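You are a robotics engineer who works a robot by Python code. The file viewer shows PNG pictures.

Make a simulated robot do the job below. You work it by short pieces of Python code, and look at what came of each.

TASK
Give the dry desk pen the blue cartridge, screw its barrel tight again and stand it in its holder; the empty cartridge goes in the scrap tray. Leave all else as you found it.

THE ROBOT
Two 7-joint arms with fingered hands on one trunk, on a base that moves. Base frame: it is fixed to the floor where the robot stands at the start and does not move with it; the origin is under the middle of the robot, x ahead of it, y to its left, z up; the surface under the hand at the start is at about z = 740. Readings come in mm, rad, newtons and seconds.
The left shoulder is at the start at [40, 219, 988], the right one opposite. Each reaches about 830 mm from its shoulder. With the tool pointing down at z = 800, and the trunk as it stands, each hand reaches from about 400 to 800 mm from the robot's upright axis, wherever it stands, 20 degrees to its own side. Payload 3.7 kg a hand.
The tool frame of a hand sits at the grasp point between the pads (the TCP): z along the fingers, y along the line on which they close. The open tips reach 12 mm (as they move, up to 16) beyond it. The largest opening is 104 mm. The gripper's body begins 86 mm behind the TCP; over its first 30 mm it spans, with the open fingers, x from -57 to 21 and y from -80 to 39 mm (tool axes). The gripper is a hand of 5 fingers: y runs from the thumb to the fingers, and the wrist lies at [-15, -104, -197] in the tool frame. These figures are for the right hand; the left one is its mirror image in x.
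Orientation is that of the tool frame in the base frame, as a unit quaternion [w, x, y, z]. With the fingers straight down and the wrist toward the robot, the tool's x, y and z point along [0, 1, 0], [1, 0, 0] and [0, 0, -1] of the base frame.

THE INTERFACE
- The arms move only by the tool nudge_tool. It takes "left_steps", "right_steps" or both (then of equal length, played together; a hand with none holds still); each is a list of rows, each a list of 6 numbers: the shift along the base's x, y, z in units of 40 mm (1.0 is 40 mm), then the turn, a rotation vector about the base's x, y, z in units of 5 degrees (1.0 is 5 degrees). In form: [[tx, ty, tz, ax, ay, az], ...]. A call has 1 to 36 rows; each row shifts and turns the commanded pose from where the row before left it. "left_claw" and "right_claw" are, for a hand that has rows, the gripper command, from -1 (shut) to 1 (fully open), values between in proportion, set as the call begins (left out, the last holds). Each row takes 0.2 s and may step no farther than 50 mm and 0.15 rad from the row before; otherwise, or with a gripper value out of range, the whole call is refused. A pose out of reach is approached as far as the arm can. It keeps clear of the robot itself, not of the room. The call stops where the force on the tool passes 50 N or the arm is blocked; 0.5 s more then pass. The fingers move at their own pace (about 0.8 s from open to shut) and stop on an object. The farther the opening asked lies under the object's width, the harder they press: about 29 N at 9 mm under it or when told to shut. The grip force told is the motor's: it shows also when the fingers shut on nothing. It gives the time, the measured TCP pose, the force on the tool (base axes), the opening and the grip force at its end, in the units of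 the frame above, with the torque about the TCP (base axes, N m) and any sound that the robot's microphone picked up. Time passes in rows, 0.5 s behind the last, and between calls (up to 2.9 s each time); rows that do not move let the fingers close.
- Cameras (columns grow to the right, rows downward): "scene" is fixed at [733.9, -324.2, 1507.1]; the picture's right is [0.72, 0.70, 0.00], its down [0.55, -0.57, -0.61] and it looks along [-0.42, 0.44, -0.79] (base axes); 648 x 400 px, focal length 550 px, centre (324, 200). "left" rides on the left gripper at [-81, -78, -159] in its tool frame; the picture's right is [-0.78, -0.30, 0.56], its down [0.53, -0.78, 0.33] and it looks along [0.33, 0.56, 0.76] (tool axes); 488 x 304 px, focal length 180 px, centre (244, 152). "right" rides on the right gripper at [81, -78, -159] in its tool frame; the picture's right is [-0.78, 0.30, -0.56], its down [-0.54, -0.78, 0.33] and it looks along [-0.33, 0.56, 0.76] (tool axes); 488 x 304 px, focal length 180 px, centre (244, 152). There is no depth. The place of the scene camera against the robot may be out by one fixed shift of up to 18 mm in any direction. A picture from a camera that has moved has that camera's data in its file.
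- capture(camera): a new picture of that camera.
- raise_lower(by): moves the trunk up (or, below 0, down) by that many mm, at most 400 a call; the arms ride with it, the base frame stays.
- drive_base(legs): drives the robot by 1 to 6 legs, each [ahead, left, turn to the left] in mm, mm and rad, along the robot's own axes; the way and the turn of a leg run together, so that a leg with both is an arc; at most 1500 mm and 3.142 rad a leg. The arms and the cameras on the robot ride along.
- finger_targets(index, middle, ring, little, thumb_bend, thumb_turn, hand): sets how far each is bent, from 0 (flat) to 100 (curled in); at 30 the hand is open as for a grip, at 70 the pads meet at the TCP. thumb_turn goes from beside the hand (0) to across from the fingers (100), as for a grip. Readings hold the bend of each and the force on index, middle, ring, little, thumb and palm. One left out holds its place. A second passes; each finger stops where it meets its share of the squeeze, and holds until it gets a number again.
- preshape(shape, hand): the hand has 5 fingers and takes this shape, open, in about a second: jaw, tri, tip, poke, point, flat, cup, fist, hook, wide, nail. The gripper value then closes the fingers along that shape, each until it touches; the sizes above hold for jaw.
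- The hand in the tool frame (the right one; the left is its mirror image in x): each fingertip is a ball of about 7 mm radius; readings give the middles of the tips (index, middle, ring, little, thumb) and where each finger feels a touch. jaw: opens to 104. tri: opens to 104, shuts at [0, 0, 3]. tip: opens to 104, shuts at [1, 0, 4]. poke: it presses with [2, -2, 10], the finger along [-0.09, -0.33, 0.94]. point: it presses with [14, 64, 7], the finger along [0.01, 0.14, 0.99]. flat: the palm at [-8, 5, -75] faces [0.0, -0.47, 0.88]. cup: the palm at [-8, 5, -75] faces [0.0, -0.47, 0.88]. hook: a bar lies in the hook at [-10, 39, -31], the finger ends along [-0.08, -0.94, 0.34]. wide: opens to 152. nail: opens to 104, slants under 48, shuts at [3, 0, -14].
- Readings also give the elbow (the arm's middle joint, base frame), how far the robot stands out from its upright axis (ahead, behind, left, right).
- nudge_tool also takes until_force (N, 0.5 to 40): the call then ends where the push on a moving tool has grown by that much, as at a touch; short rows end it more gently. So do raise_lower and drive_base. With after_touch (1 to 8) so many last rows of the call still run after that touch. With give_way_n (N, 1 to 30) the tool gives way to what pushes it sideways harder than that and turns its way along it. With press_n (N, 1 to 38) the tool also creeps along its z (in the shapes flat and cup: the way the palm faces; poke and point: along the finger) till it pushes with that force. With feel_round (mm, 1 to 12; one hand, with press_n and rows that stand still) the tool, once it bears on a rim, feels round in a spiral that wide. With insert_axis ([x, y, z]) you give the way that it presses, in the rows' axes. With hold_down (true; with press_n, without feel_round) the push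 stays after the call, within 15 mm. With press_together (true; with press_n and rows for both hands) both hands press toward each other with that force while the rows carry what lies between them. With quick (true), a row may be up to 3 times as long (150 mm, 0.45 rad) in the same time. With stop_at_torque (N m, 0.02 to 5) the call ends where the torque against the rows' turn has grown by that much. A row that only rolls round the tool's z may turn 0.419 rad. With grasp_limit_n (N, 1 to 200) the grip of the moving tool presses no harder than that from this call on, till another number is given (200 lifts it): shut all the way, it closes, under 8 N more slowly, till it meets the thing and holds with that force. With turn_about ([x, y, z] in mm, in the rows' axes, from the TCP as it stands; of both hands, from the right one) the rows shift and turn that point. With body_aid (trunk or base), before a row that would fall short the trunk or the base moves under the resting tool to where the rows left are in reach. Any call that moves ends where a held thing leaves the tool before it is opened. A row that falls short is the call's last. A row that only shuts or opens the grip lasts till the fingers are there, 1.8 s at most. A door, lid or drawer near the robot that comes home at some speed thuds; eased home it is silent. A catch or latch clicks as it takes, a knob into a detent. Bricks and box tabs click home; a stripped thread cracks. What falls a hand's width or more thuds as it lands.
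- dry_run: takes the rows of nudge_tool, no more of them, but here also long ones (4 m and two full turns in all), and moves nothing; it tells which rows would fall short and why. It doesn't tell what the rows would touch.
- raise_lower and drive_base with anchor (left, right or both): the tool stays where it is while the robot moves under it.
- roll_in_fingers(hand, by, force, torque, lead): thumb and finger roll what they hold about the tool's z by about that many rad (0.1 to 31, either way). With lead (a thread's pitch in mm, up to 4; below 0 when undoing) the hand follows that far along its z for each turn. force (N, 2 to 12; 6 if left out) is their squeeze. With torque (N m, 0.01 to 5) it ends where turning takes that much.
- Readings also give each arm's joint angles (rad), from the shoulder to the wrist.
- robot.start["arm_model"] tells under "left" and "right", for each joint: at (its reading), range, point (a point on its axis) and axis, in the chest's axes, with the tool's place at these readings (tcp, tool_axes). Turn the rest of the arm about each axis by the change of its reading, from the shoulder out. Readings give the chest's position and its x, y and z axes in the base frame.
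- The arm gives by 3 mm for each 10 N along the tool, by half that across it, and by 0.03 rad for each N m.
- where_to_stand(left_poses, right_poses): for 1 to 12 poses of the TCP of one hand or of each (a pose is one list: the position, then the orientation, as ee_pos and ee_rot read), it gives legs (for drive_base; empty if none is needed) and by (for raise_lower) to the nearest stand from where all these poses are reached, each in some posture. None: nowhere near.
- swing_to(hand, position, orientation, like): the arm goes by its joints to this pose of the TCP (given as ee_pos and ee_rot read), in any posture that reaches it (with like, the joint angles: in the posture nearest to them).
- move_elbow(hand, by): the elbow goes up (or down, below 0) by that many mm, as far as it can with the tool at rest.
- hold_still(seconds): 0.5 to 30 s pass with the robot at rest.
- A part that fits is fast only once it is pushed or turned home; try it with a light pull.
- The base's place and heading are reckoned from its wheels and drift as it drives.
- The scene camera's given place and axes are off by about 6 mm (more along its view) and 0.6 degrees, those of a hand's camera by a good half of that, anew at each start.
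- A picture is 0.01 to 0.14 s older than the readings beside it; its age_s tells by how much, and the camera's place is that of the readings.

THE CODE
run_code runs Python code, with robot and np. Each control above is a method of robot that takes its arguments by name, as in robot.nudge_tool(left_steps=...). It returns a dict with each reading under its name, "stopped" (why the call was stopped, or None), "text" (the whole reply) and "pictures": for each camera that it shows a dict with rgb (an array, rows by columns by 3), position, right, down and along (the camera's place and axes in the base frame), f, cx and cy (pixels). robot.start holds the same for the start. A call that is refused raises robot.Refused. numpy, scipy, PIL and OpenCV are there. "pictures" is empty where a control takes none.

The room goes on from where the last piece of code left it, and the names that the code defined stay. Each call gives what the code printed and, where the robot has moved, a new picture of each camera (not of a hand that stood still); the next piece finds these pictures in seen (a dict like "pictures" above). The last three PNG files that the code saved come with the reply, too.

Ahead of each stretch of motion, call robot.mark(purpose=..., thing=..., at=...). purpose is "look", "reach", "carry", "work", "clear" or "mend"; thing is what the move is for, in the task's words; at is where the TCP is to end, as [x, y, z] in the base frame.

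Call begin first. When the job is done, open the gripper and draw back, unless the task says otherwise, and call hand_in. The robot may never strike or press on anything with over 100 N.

Request:
begin()

```text
The code runs in /workdir/runs/start0.
time_s: 0.0
left_ee_pos: [531.9, 103.1, 960.3]
left_ee_rot: [-0.001, 0.707, 0.707, 0.0]
left_contact_force: [0.0, 1.1, 0.1]
left_torque: [-0.01, -0.03, -0.01]
left_finger_gap: 103.5
left_finger_force: 0.0
left_shape: jaw
left_bend: [30.0, 30.0, 30.0, 30.0, 30.0, 97.0]
left_finger forces: [0.0, 0.1, 0.1, 0.0, 0.1, 0.1]
left_fingertips: [[-6.3, 58.2, 2.6], [11.0, 59.0, 3.7], [28.1, 60.4, -0.3], [42.8, 56.7, -19.3], [0.0, -59.1, 2.1]]
left_joint angles: [1.412, 0.344, -0.747, 1.696, 0.799, -2.011, 0.845]
left_elbow: [345.0, 311.5, 956.2]
right_ee_pos: [465.2, -318.1, 975.1]
right_ee_rot: [-0.001, 0.707, 0.707, 0.0]
right_contact_force: [-1.0, -1.3, 0.1]
right_torque: [0.01, 0.03, 0.0]
right_finger_gap: 103.6
right_finger_force: 0.1
right_shape: jaw
right_bend: [30.0, 30.0, 30.0, 30.0, 30.0, 97.0]
right_finger forces: [0.1, 0.0, 0.0, 0.0, 0.0, 0.0]
right_fingertips: [[6.0, 57.7, 3.8], [-11.4, 59.0, 4.5], [-27.5, 58.8, -0.1], [-43.5, 57.0, -19.0], [0.4, -59.3, 2.2]]
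right_joint angles: [-0.185, 2.251, 0.393, 1.908, 1.876, -0.934, 0.646]
right_elbow: [97.3, -459.0, 1186.1]
trunk travel left (down, up): [-225.0, 246.0]
robot x, y, heading: [2.6, 1.6, 0.001]
stands out: [608.0, 428.0, 386.0, 541.0]
chest position: [1.4, -1.3, 987.0]
chest axes: [[1.0, 0.0, -0.0013], [0.0, 1.0, 0.001], [0.0013, -0.001, 1.0]]
at 0 s; pictures: scene, right, left
```

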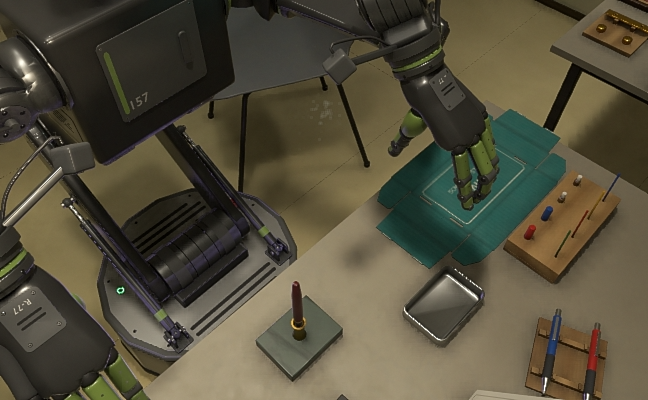

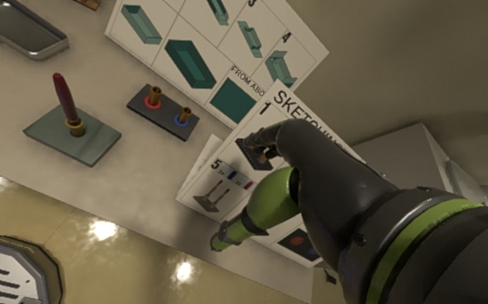

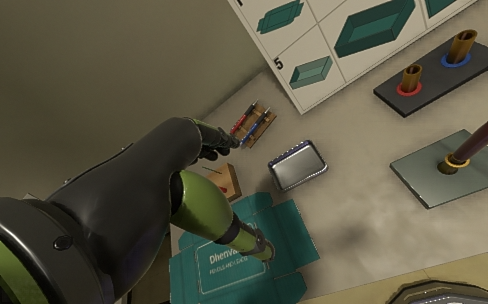

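```python
import numpy as np, cv2, json
from PIL import Image
print(robot.start.keys())
P=robot.start['pictures']
for k,v in P.items():
    print(k,{a:(b if a!='rgb' else b.shape) for a,b in v.items()})
def up(img,box,s,name):
    x0,y0,x1,y1=box
    c=img[y0:y1,x0:x1]
    Image.fromarray(cv2.resize(c,None,fx=s,fy=s,interpolation=cv2.INTER_CUBIC)).save(name)
up(P['scene']['rgb'],(0,0,648,400),2.5,'s.png')
up(P['scene']['rgb'],(490,150,648,300),7,'s2.png')
up(P['scene']['rgb'],(240,260,400,400),7,'s3.png')
print(robot.start['arm_model'])
```

```text
dict_keys(['stopped', 'text', 'time_s', 'left_ee_pos', 'left_ee_rot', 'left_contact_force', 'left_torque', 'left_finger_gap', 'left_finger_force', 'left_shape', 'left_bend', 'left_finger forces', 'left_fingertips', 'left_joint angles', 'left_elbow', 'right_ee_pos', 'right_ee_rot', 'right_contact_force', 'right_torque', 'right_finger_gap', 'right_finger_force', 'right_shape', 'right_bend', 'right_finger forces', 'right_fingertips', 'right_joint angles', 'right_elbow', 'trunk travel left (down, up)', 'robot x, y, heading', 'stands out', 'chest position', 'chest axes', 'pictures', 'arm_model'])
scene {'position': array([ 733.9, -324.2, 1507.1]), 'right': array([0.7172, 0.6969, 0.    ]), 'down': array([ 0.5535, -0.5697, -0.6075]), 'along': array([-0.4234,  0.4357, -0.7943]), 'f': 549.5, 'cx': 324.0, 'cy': 200.0, 'age_s': 0.036, 'rgb': (400, 648, 3)}
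right {'position': array([ 386.2, -236.6, 1134.4]), 'right': array([ 0.297 , -0.7765,  0.5558]), 'down': array([-0.7775, -0.5345, -0.3312]), 'along': array([ 0.5543, -0.3338, -0.7624]), 'f': 179.8, 'cx': 244.0, 'cy': 152.0, 'age_s': 0.049, 'rgb': (304, 488, 3)}
left {'position': array([ 454.6,   21.9, 1118.9]), 'right': array([-0.2958, -0.7763, -0.5566]), 'down': array([-0.7782,  0.5339, -0.3309]), 'along': array([ 0.554 ,  0.3352, -0.7621]), 'f': 179.8, 'cx': 244.0, 'cy': 152.0, 'age_s': 0.043, 'rgb': (304, 488, 3)}
{'left': {'at': [1.4118, 0.34313, -0.747, 1.69576, 0.79971, -2.01062, 0.84509], 'range': [[-1.15192, 2.96706], [-0.40143, 2.56563], [-2.56563, 2.56563], [0.03491, 2.51327], [-2.86234, 2.86234], [-2.00713, 2.00713], [-3.00197, 3.00197]], 'point': [[38.7, 151.6, 0.5], [38.7, 220.2, 0.4], [127.2, 252.2, -13.7], [340.6, 314.0, -32.8], [380.7, 255.8, 31.8], [425.0, 121.2, 171.6], [458.1, 121.1, 127.7]], 'axis': [[0.0, -1.0, 0.001], [0.1571, 0.001, 0.9876], [-0.93, -0.3362, 0.1483], [0.137, -0.6917, -0.7091], [-0.2224, 0.6761, -0.7025], [-0.5968, -0.6641, -0.4503], [-0.6029, 0.0008, 0.7978]], 'slides': [False, False, False, False, False, False, False], 'tcp': [529.7, 106.0, -25.5], 'tool_axes': [[-0.0001, 1.0, -0.0011], [1.0, 0.0001, 0.0014], [0.0014, -0.0011, -1.0]]}, 'right': {'at': [-0.18431, 2.25095, 0.39235, 1.90764, 1.87571, -0.93393, 0.64577], 'range': [[-1.15192, 2.96706], [-0.40143, 2.56563], [-2.56563, 2.56563], [0.03491, 2.51327], [-2.86234, 2.86234], [-2.00713, 2.00713], [-3.00197, 3.00197]], 'point': [[38.7, -149.6, 0.8], [38.7, -218.1, 0.9], [49.6, -292.0, 59.8], [94.3, -459.7, 199.8], [184.4, -427.5, 204.1], [357.8, -331.1, 186.6], [391.0, -331.2, 142.7]], 'axis': [[0.0, -1.0, 0.001], [-0.9833, 0.0002, 0.182], [0.1144, -0.7768, 0.6192], [-0.2453, 0.5819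, 0.7754], [0.8708, 0.4838, -0.0876], [0.4801, -0.7982, 0.3638], [0.6031, -0.0008, -0.7977]], 'slides': [False, False, False, False, False, False, False], 'tcp': [462.5, -316.3, -10.5], 'tool_axes': [[-0.0001, 1.0, -0.0011], [1.0, 0.0001, 0.0016], [0.0016, -0.0011, -1.0]]}}
at 0 s; pictures: s.png, s2.png, s3.png
```

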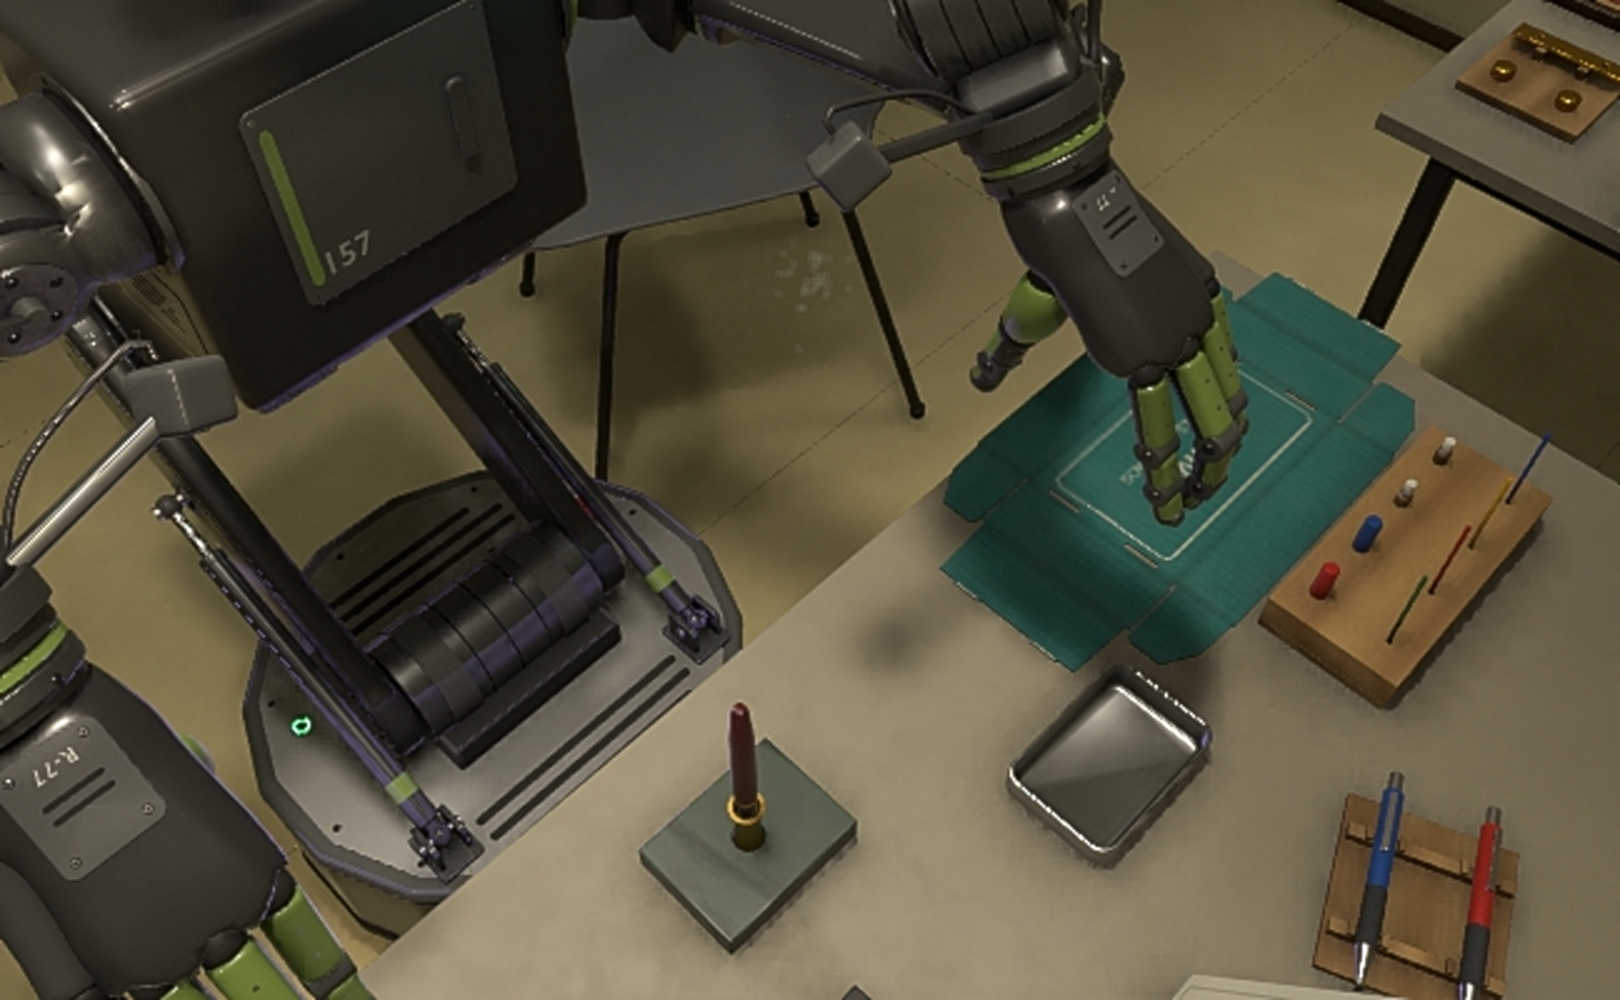

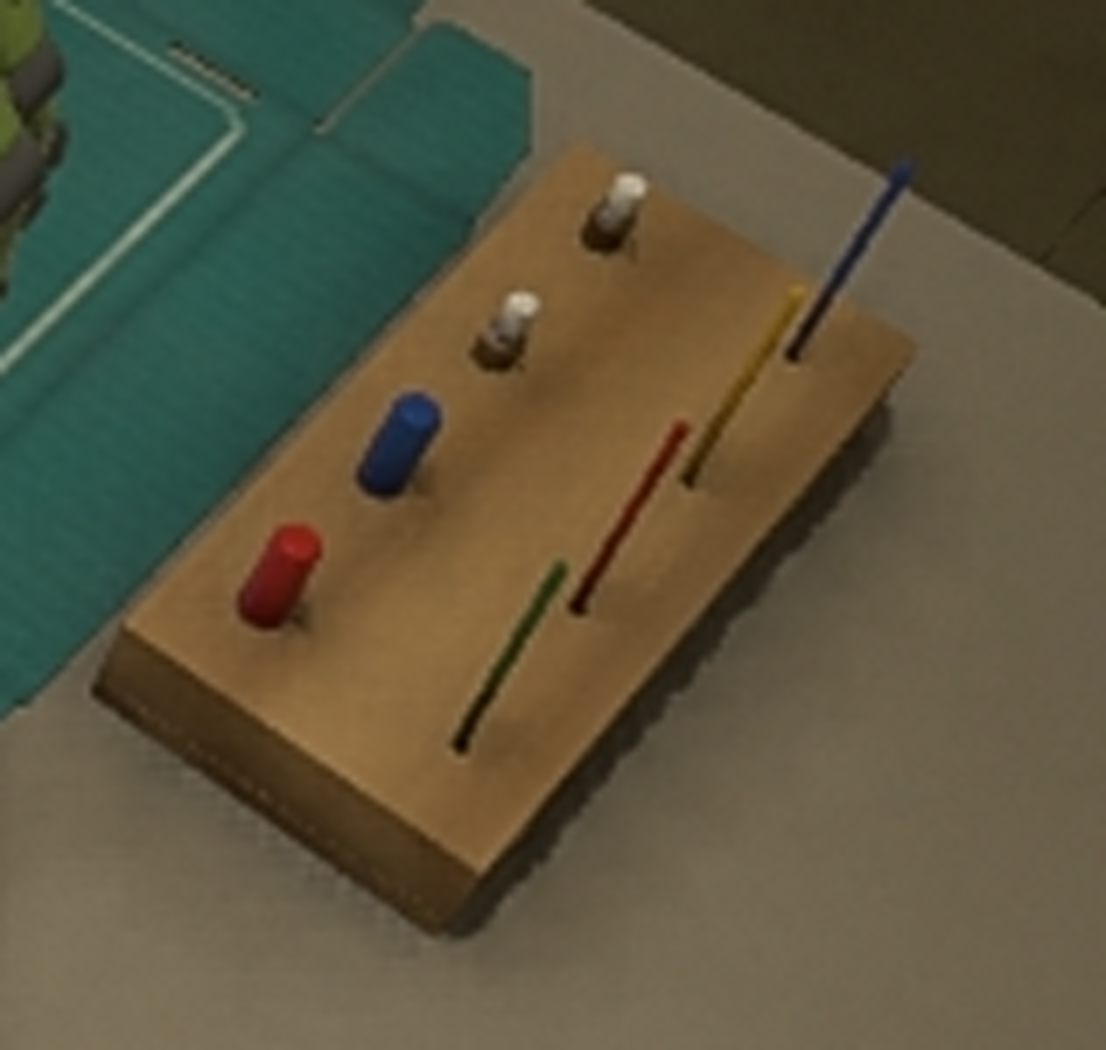

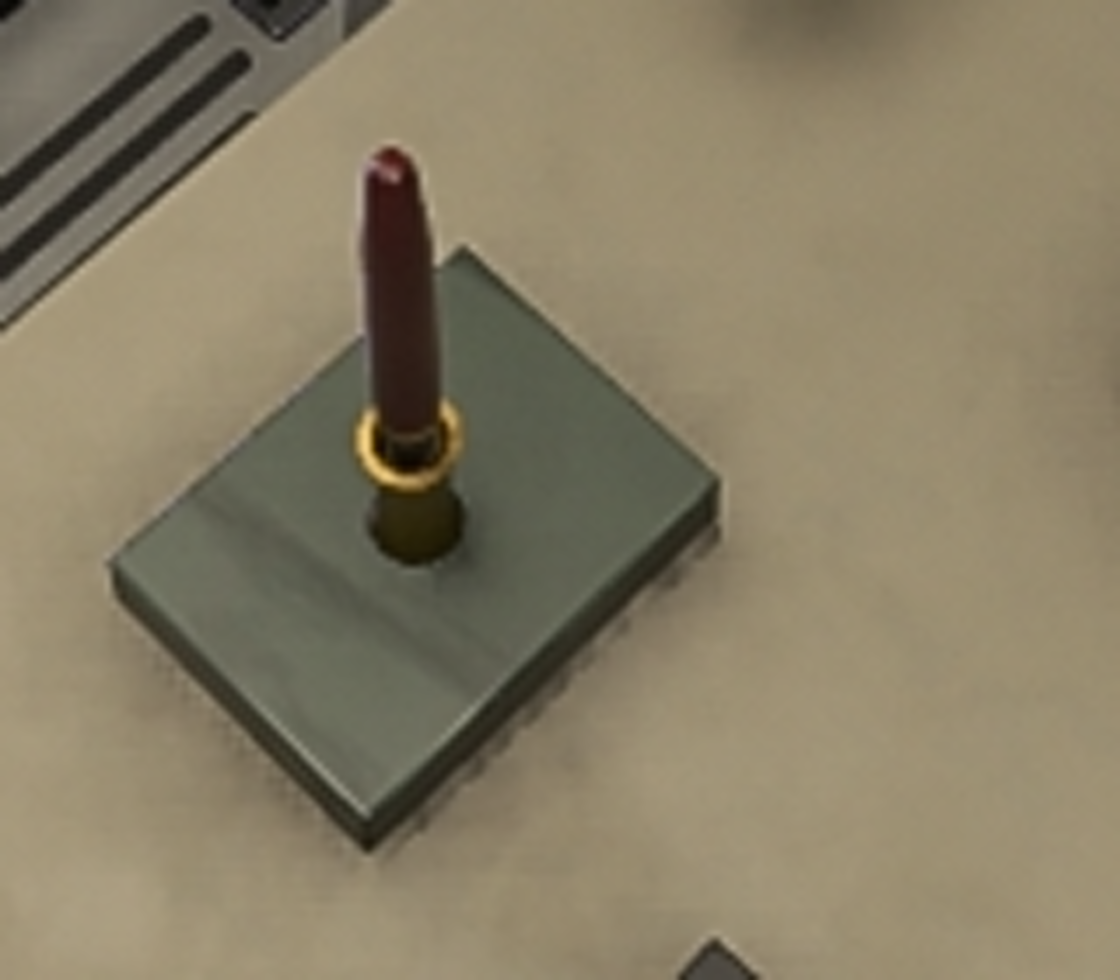

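```python
up(P['right']['rgb'],(0,0,488,304),3.2,'r.png')
up(P['left']['rgb'],(0,0,488,304),3.2,'l.png')
up(P['right']['rgb'],(160,60,340,270),6,'r2.png')
```

```text
at 0 s; pictures: r.png, l.png, r2.png
```

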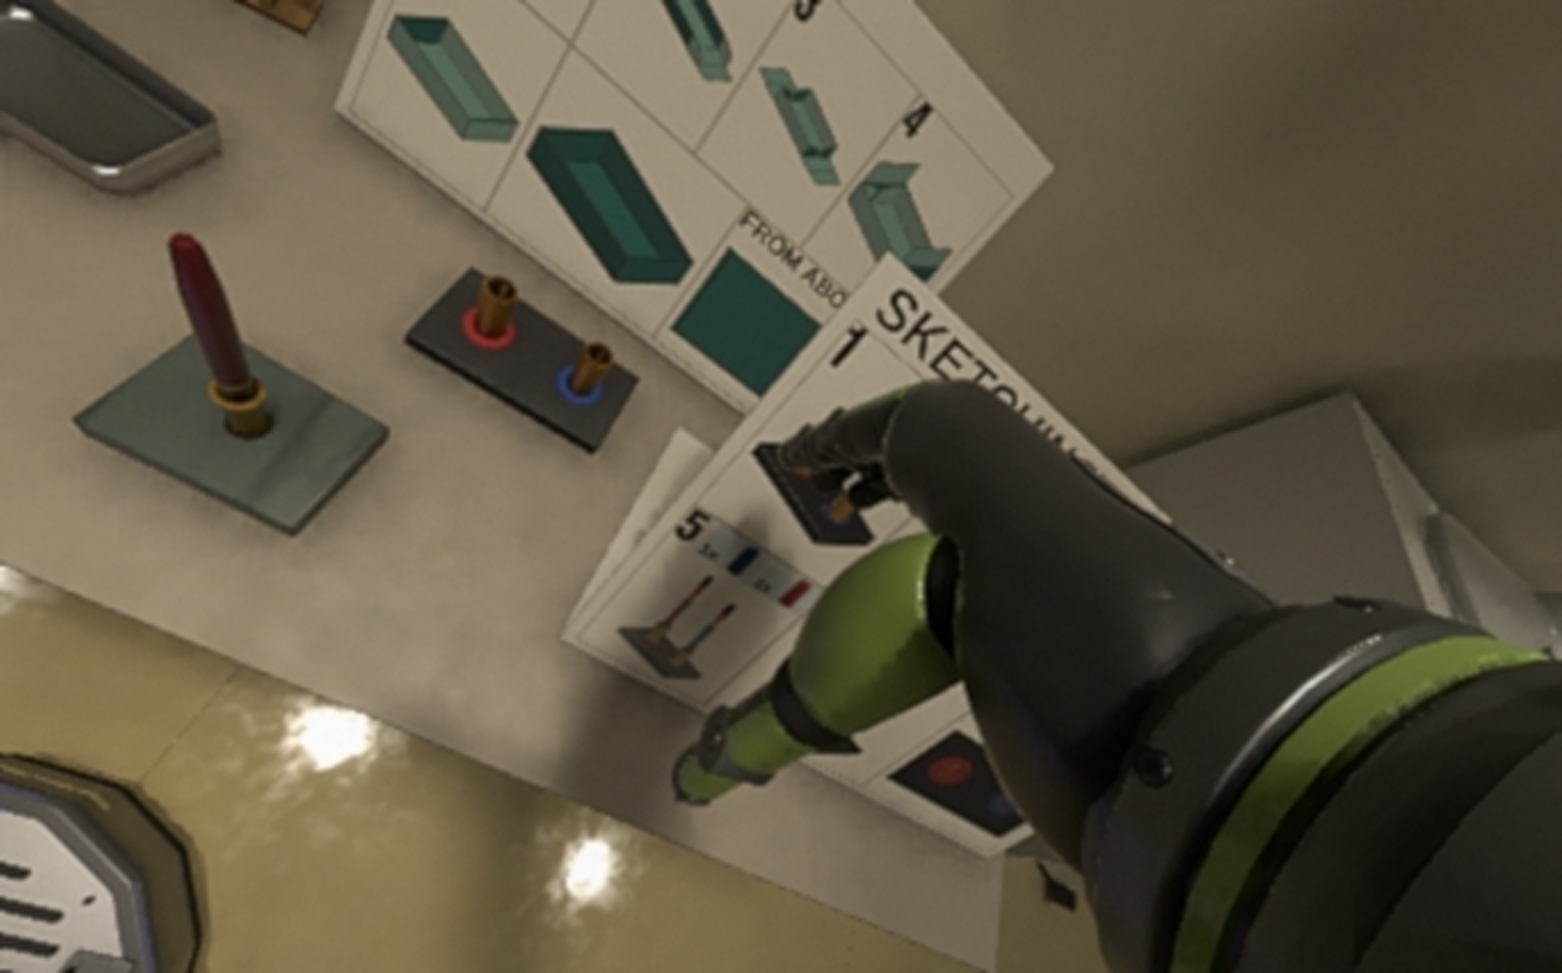

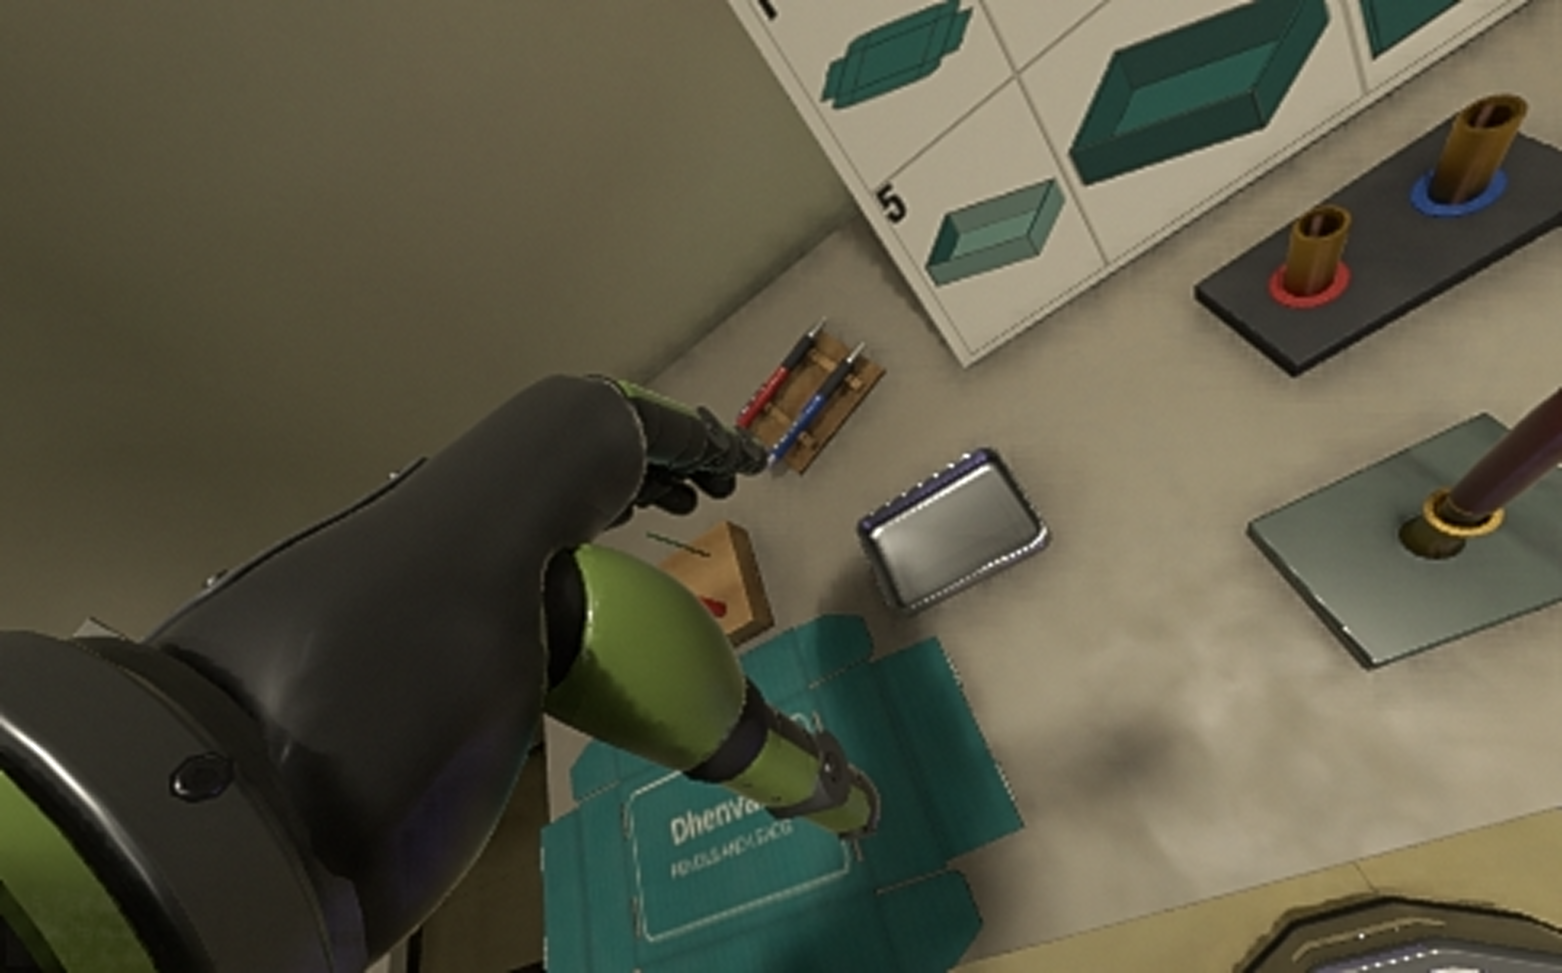

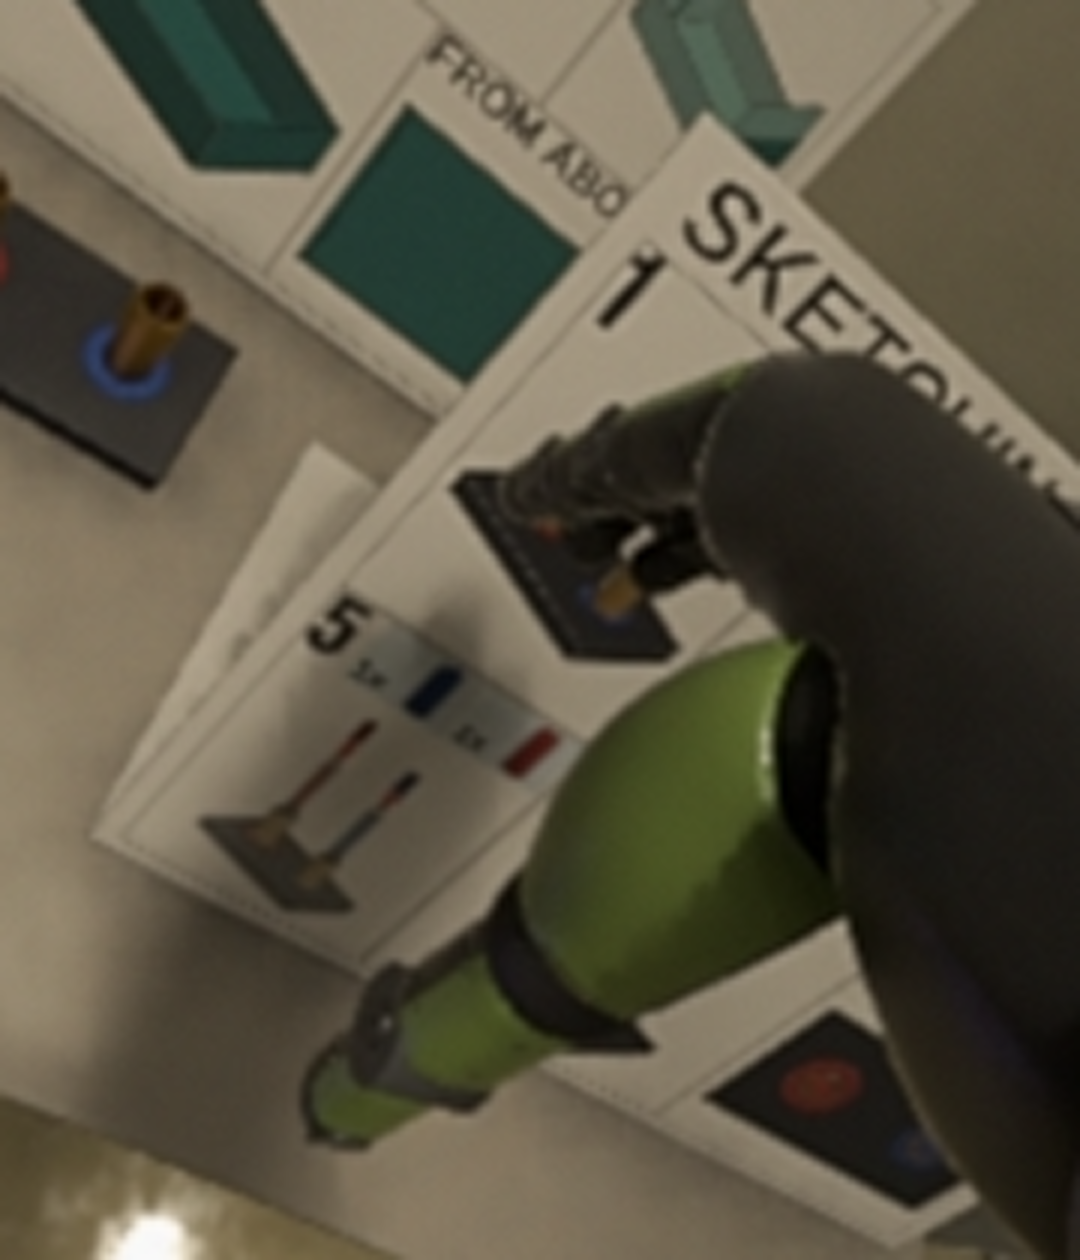

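```python
def ray(c,u,v):
    d=np.array(c['along'])+np.array(c['right'])*(u-c['cx'])/c['f']+np.array(c['down'])*(v-c['cy'])/c['f']
    return np.array(c['position'],float),d/np.linalg.norm(d)
def onz(c,u,v,z):
    p,d=ray(c,u,v); return p+d*(z-p[2])/d[2]
def proj(c,X):
    X=np.asarray(X,float)-np.array(c['position'])
    zz=X@np.array(c['along'])
    return np.stack([c['cx']+c['f']*(X@np.array(c['right']))/zz,c['cy']+c['f']*(X@np.array(c['down']))/zz],-1)
def tri(obs):
    A=np.zeros((3,3));b=np.zeros(3)
    for c,u,v in obs:
        p,d=ray(c,u,v);M=np.eye(3)-np.outer(d,d);A+=M;b+=M@p
    X=np.linalg.solve(A,b)
    return X,[np.round(proj(c,X)-[u,v],1) for c,u,v in obs]
def top(c,z=740,xr=(200,1100),yr=(-700,600),s=1):
    xs=np.arange(xr[1],xr[0],-1/s);ys=np.arange(yr[1],yr[0],-1/s)
    Y,X=np.meshgrid(ys,xs)
    W=np.stack([X,Y,np.full_like(X,z)],-1)
    uv=proj(c,W).astype(np.float32)
    zz=(W-np.array(c['position']))@np.array(c['along'])
    uv[zz<=0]=-10
    im=cv2.remap(c['rgb'],uv[...,0]-.5,uv[...,1]-.5,cv2.INTER_CUBIC)
    im=im.copy()
    for x in range(int(np.ceil(xr[0]/100))*100,xr[1],100):
        r=int((xr[1]-x)*s);cv2.line(im,(0,r),(12,r),(255,255,0),1);cv2.putText(im,str(x),(14,r+4),0,0.4,(255,255,0))
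    for y in range(int(np.ceil(yr[0]/100))*100,yr[1],100):
        r=int((yr[1]-y)*s);cv2.line(im,(r,0),(r,12),(255,255,0),1);cv2.putText(im,str(y),(r-10,24),0,0.4,(255,255,0))
    return im
for k in P: Image.fromarray(top(P[k])).save('t_'+k+'.png')
print(tri([(P['scene'],296,283),(P['right'],57,75.5)]))
print(tri([(P['scene'],298.5,323.5),(P['right'],74,124),(P['left'],457.5,160)]))
```

```text
(array([ 486.40501229, -116.50196323,  925.89011033]), [array([ 0.6, -1.2]), array([2.1, 1.2])])
(array([ 488.64652211, -108.56892121,  801.75036983]), [array([ 6.9, -0.3]), array([-0.5,  2.5]), array([ 8.5, -0.7])])
at 0 s; pictures: t_scene.png, t_right.png, t_left.png
```

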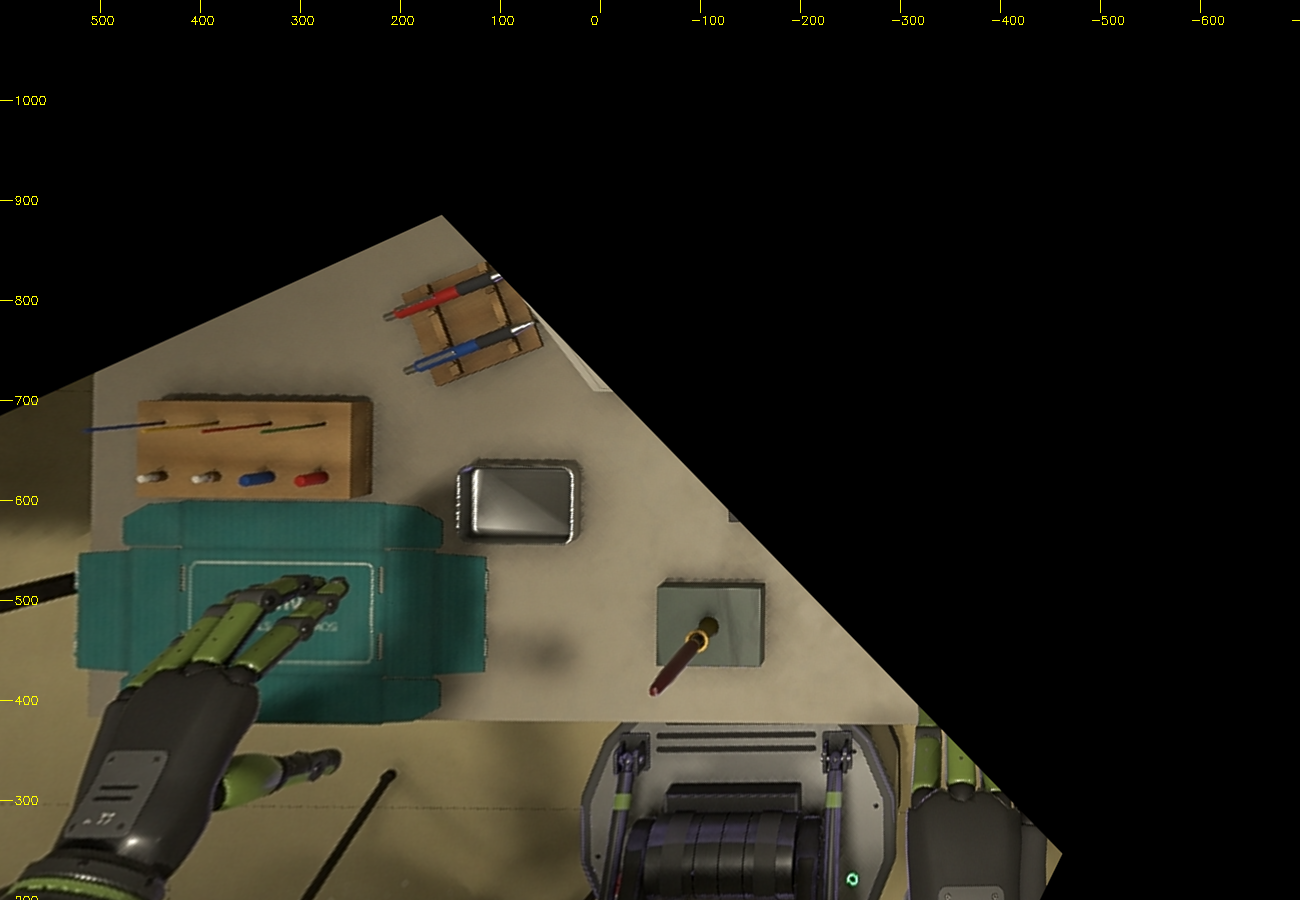

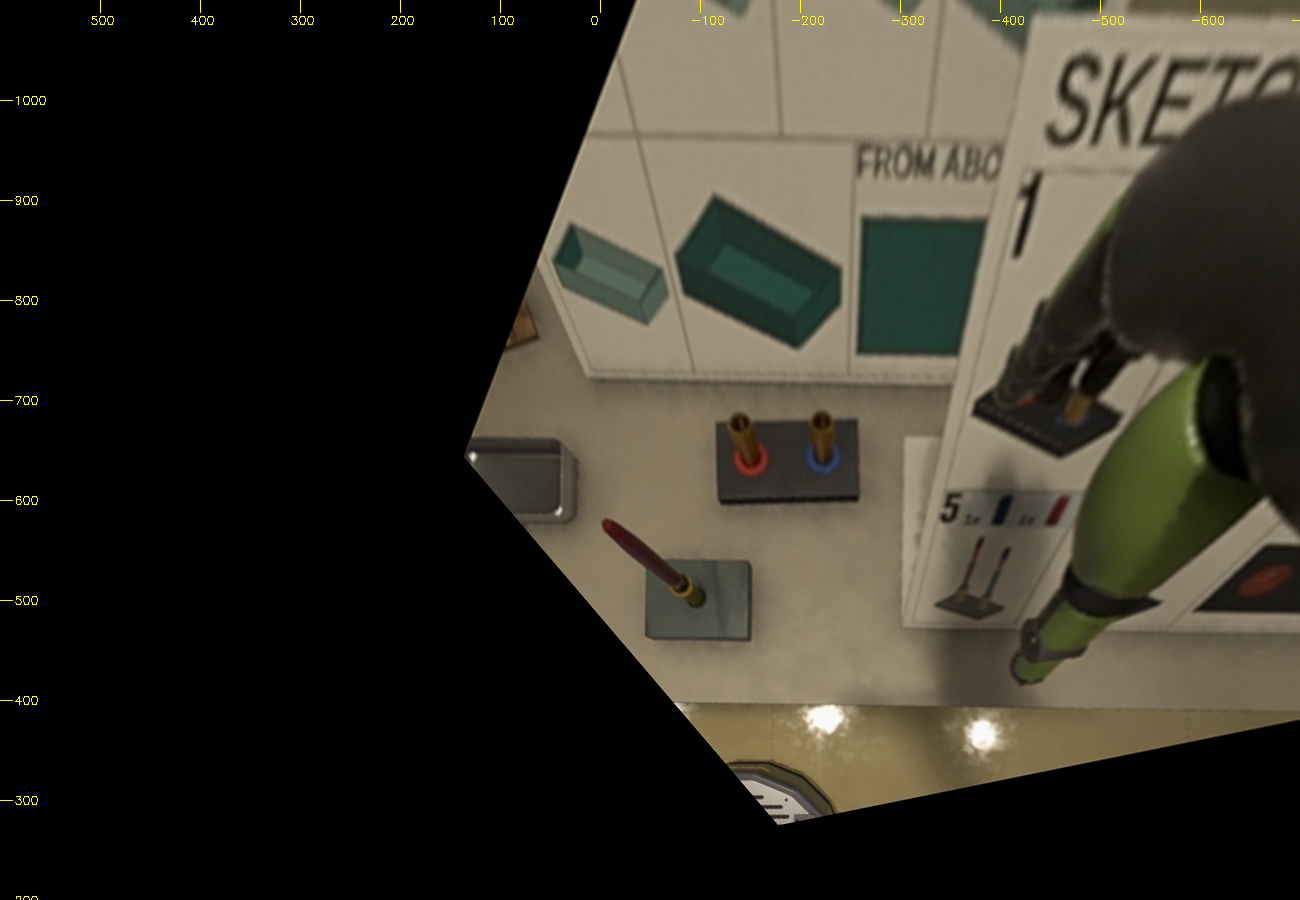

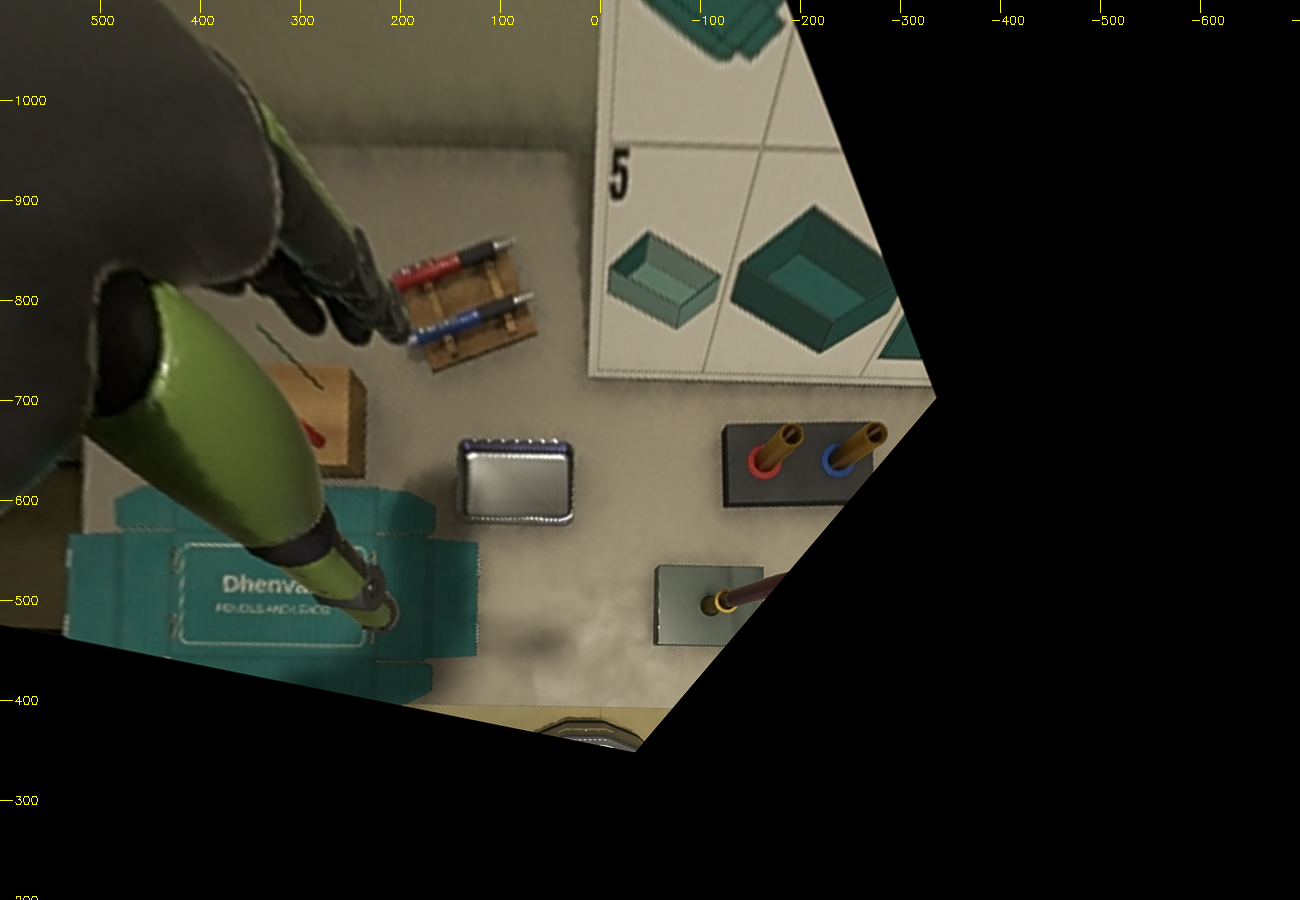

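```python
def avg(cam,n=6):
    acc=[]
    for i in range(n):
        r=robot.capture(camera=cam); c=r['pictures'][cam]; acc.append(c['rgb'].astype(float))
    c=dict(c); c['rgb']=np.clip(np.mean(acc,0),0,255).astype(np.uint8); return c
def upg(img,box,s,name,g=0.75):
    x0,y0,x1,y1=box
    c=(255*(img[y0:y1,x0:x1]/255.)**g).astype(np.uint8)
    Image.fromarray(cv2.resize(c,None,fx=s,fy=s,interpolation=cv2.INTER_LANCZOS4)).save(name)
S0=avg('scene');R0=avg('right');L0=avg('left')
upg(S0['rgb'],(520,0,648,130),8,'a.png')
upg(S0['rgb'],(505,160,635,290),9,'b.png')
upg(R0['rgb'],(280,90,488,304),5,'c.png',0.6)
```

```text
at 0 s; pictures: a.png, b.png, c.png
```

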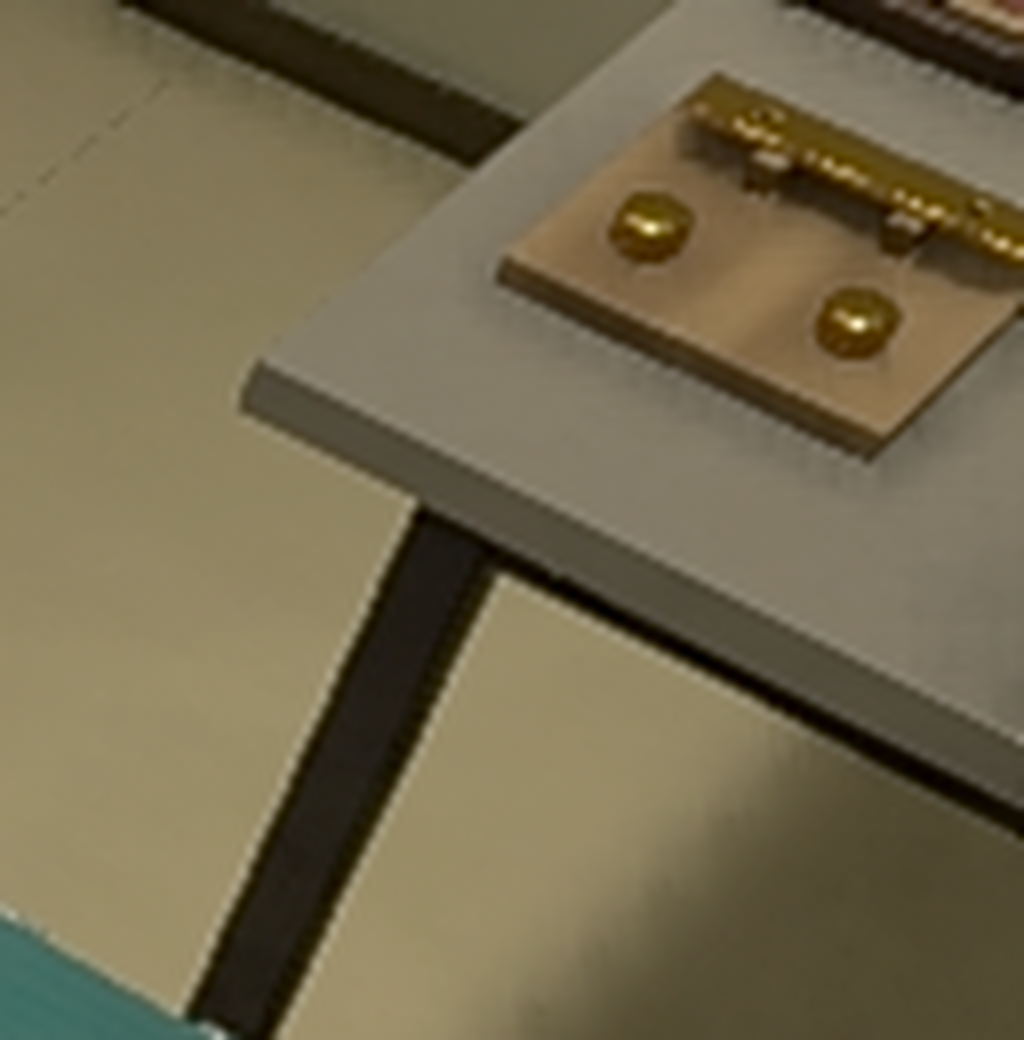

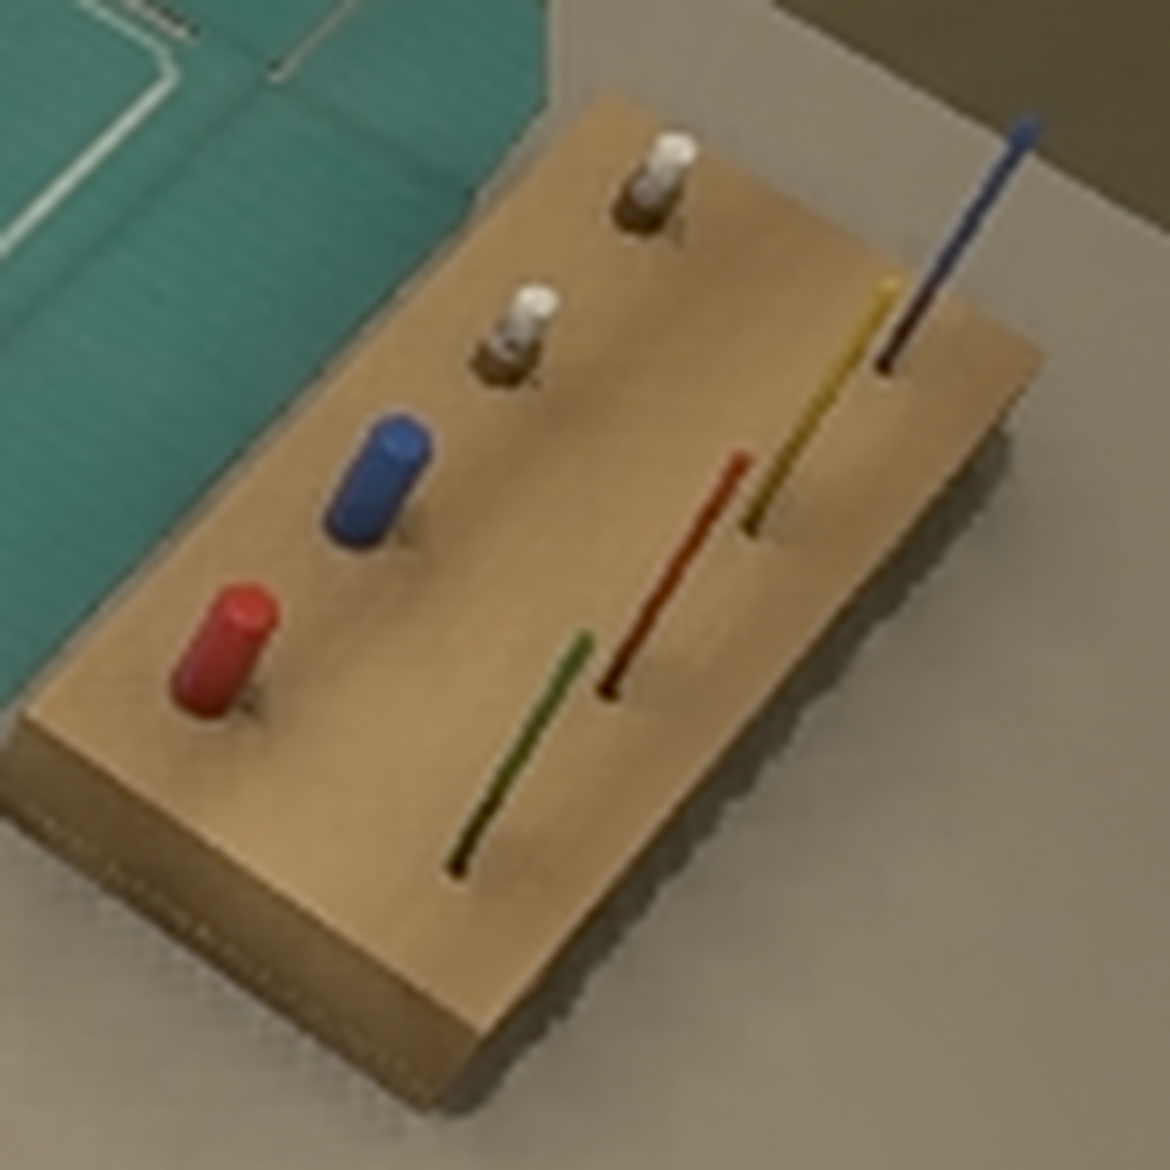

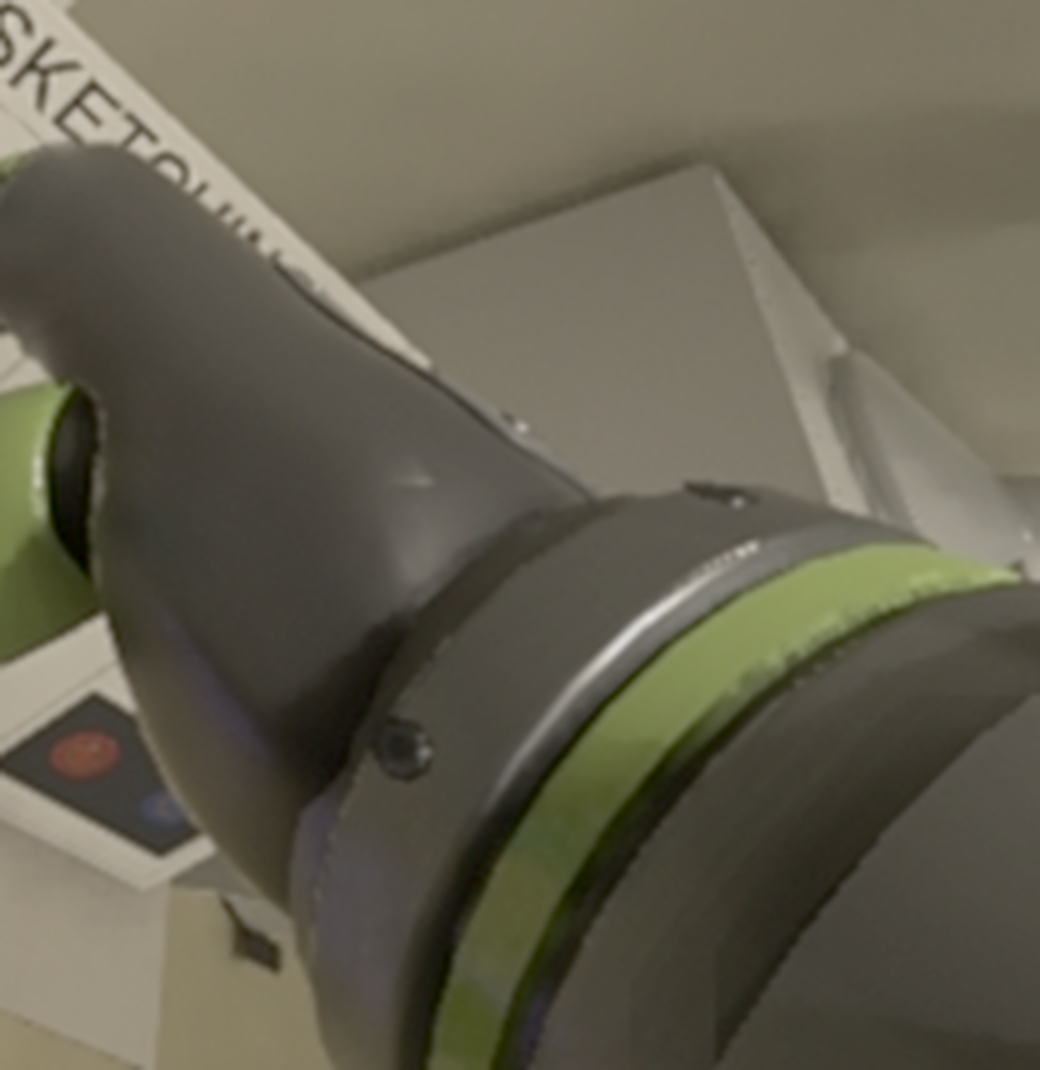

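```python
for uv in [(552,45),(648,93),(604,0),(583,32),(629,54),(610,9),(618,0),(648,12)]:
    print(uv,onz(S0,*uv,740).round())
upg(L0['rgb'],(0,100,260,304),5,'a.png',0.55)
Image.fromarray(top(S0,740,(0,1100),(0,1400),0.8)).save('b.png')
upg(R0['rgb'],(160,110,280,240),9,'c.png',0.7)
```

```text
(552, 45) [387. 766. 740.]
(648, 93) [611. 762. 740.]
(604, 0) [ 387. 1012.  740.]
(583, 32) [413. 859. 740.]
(629, 54) [525. 856. 740.]
(610, 9) [415. 987. 740.]
(618, 0) [ 411. 1035.  740.]
(648, 12) [ 486. 1038.  740.]
at 0 s; pictures: a.png, b.png, c.png
```

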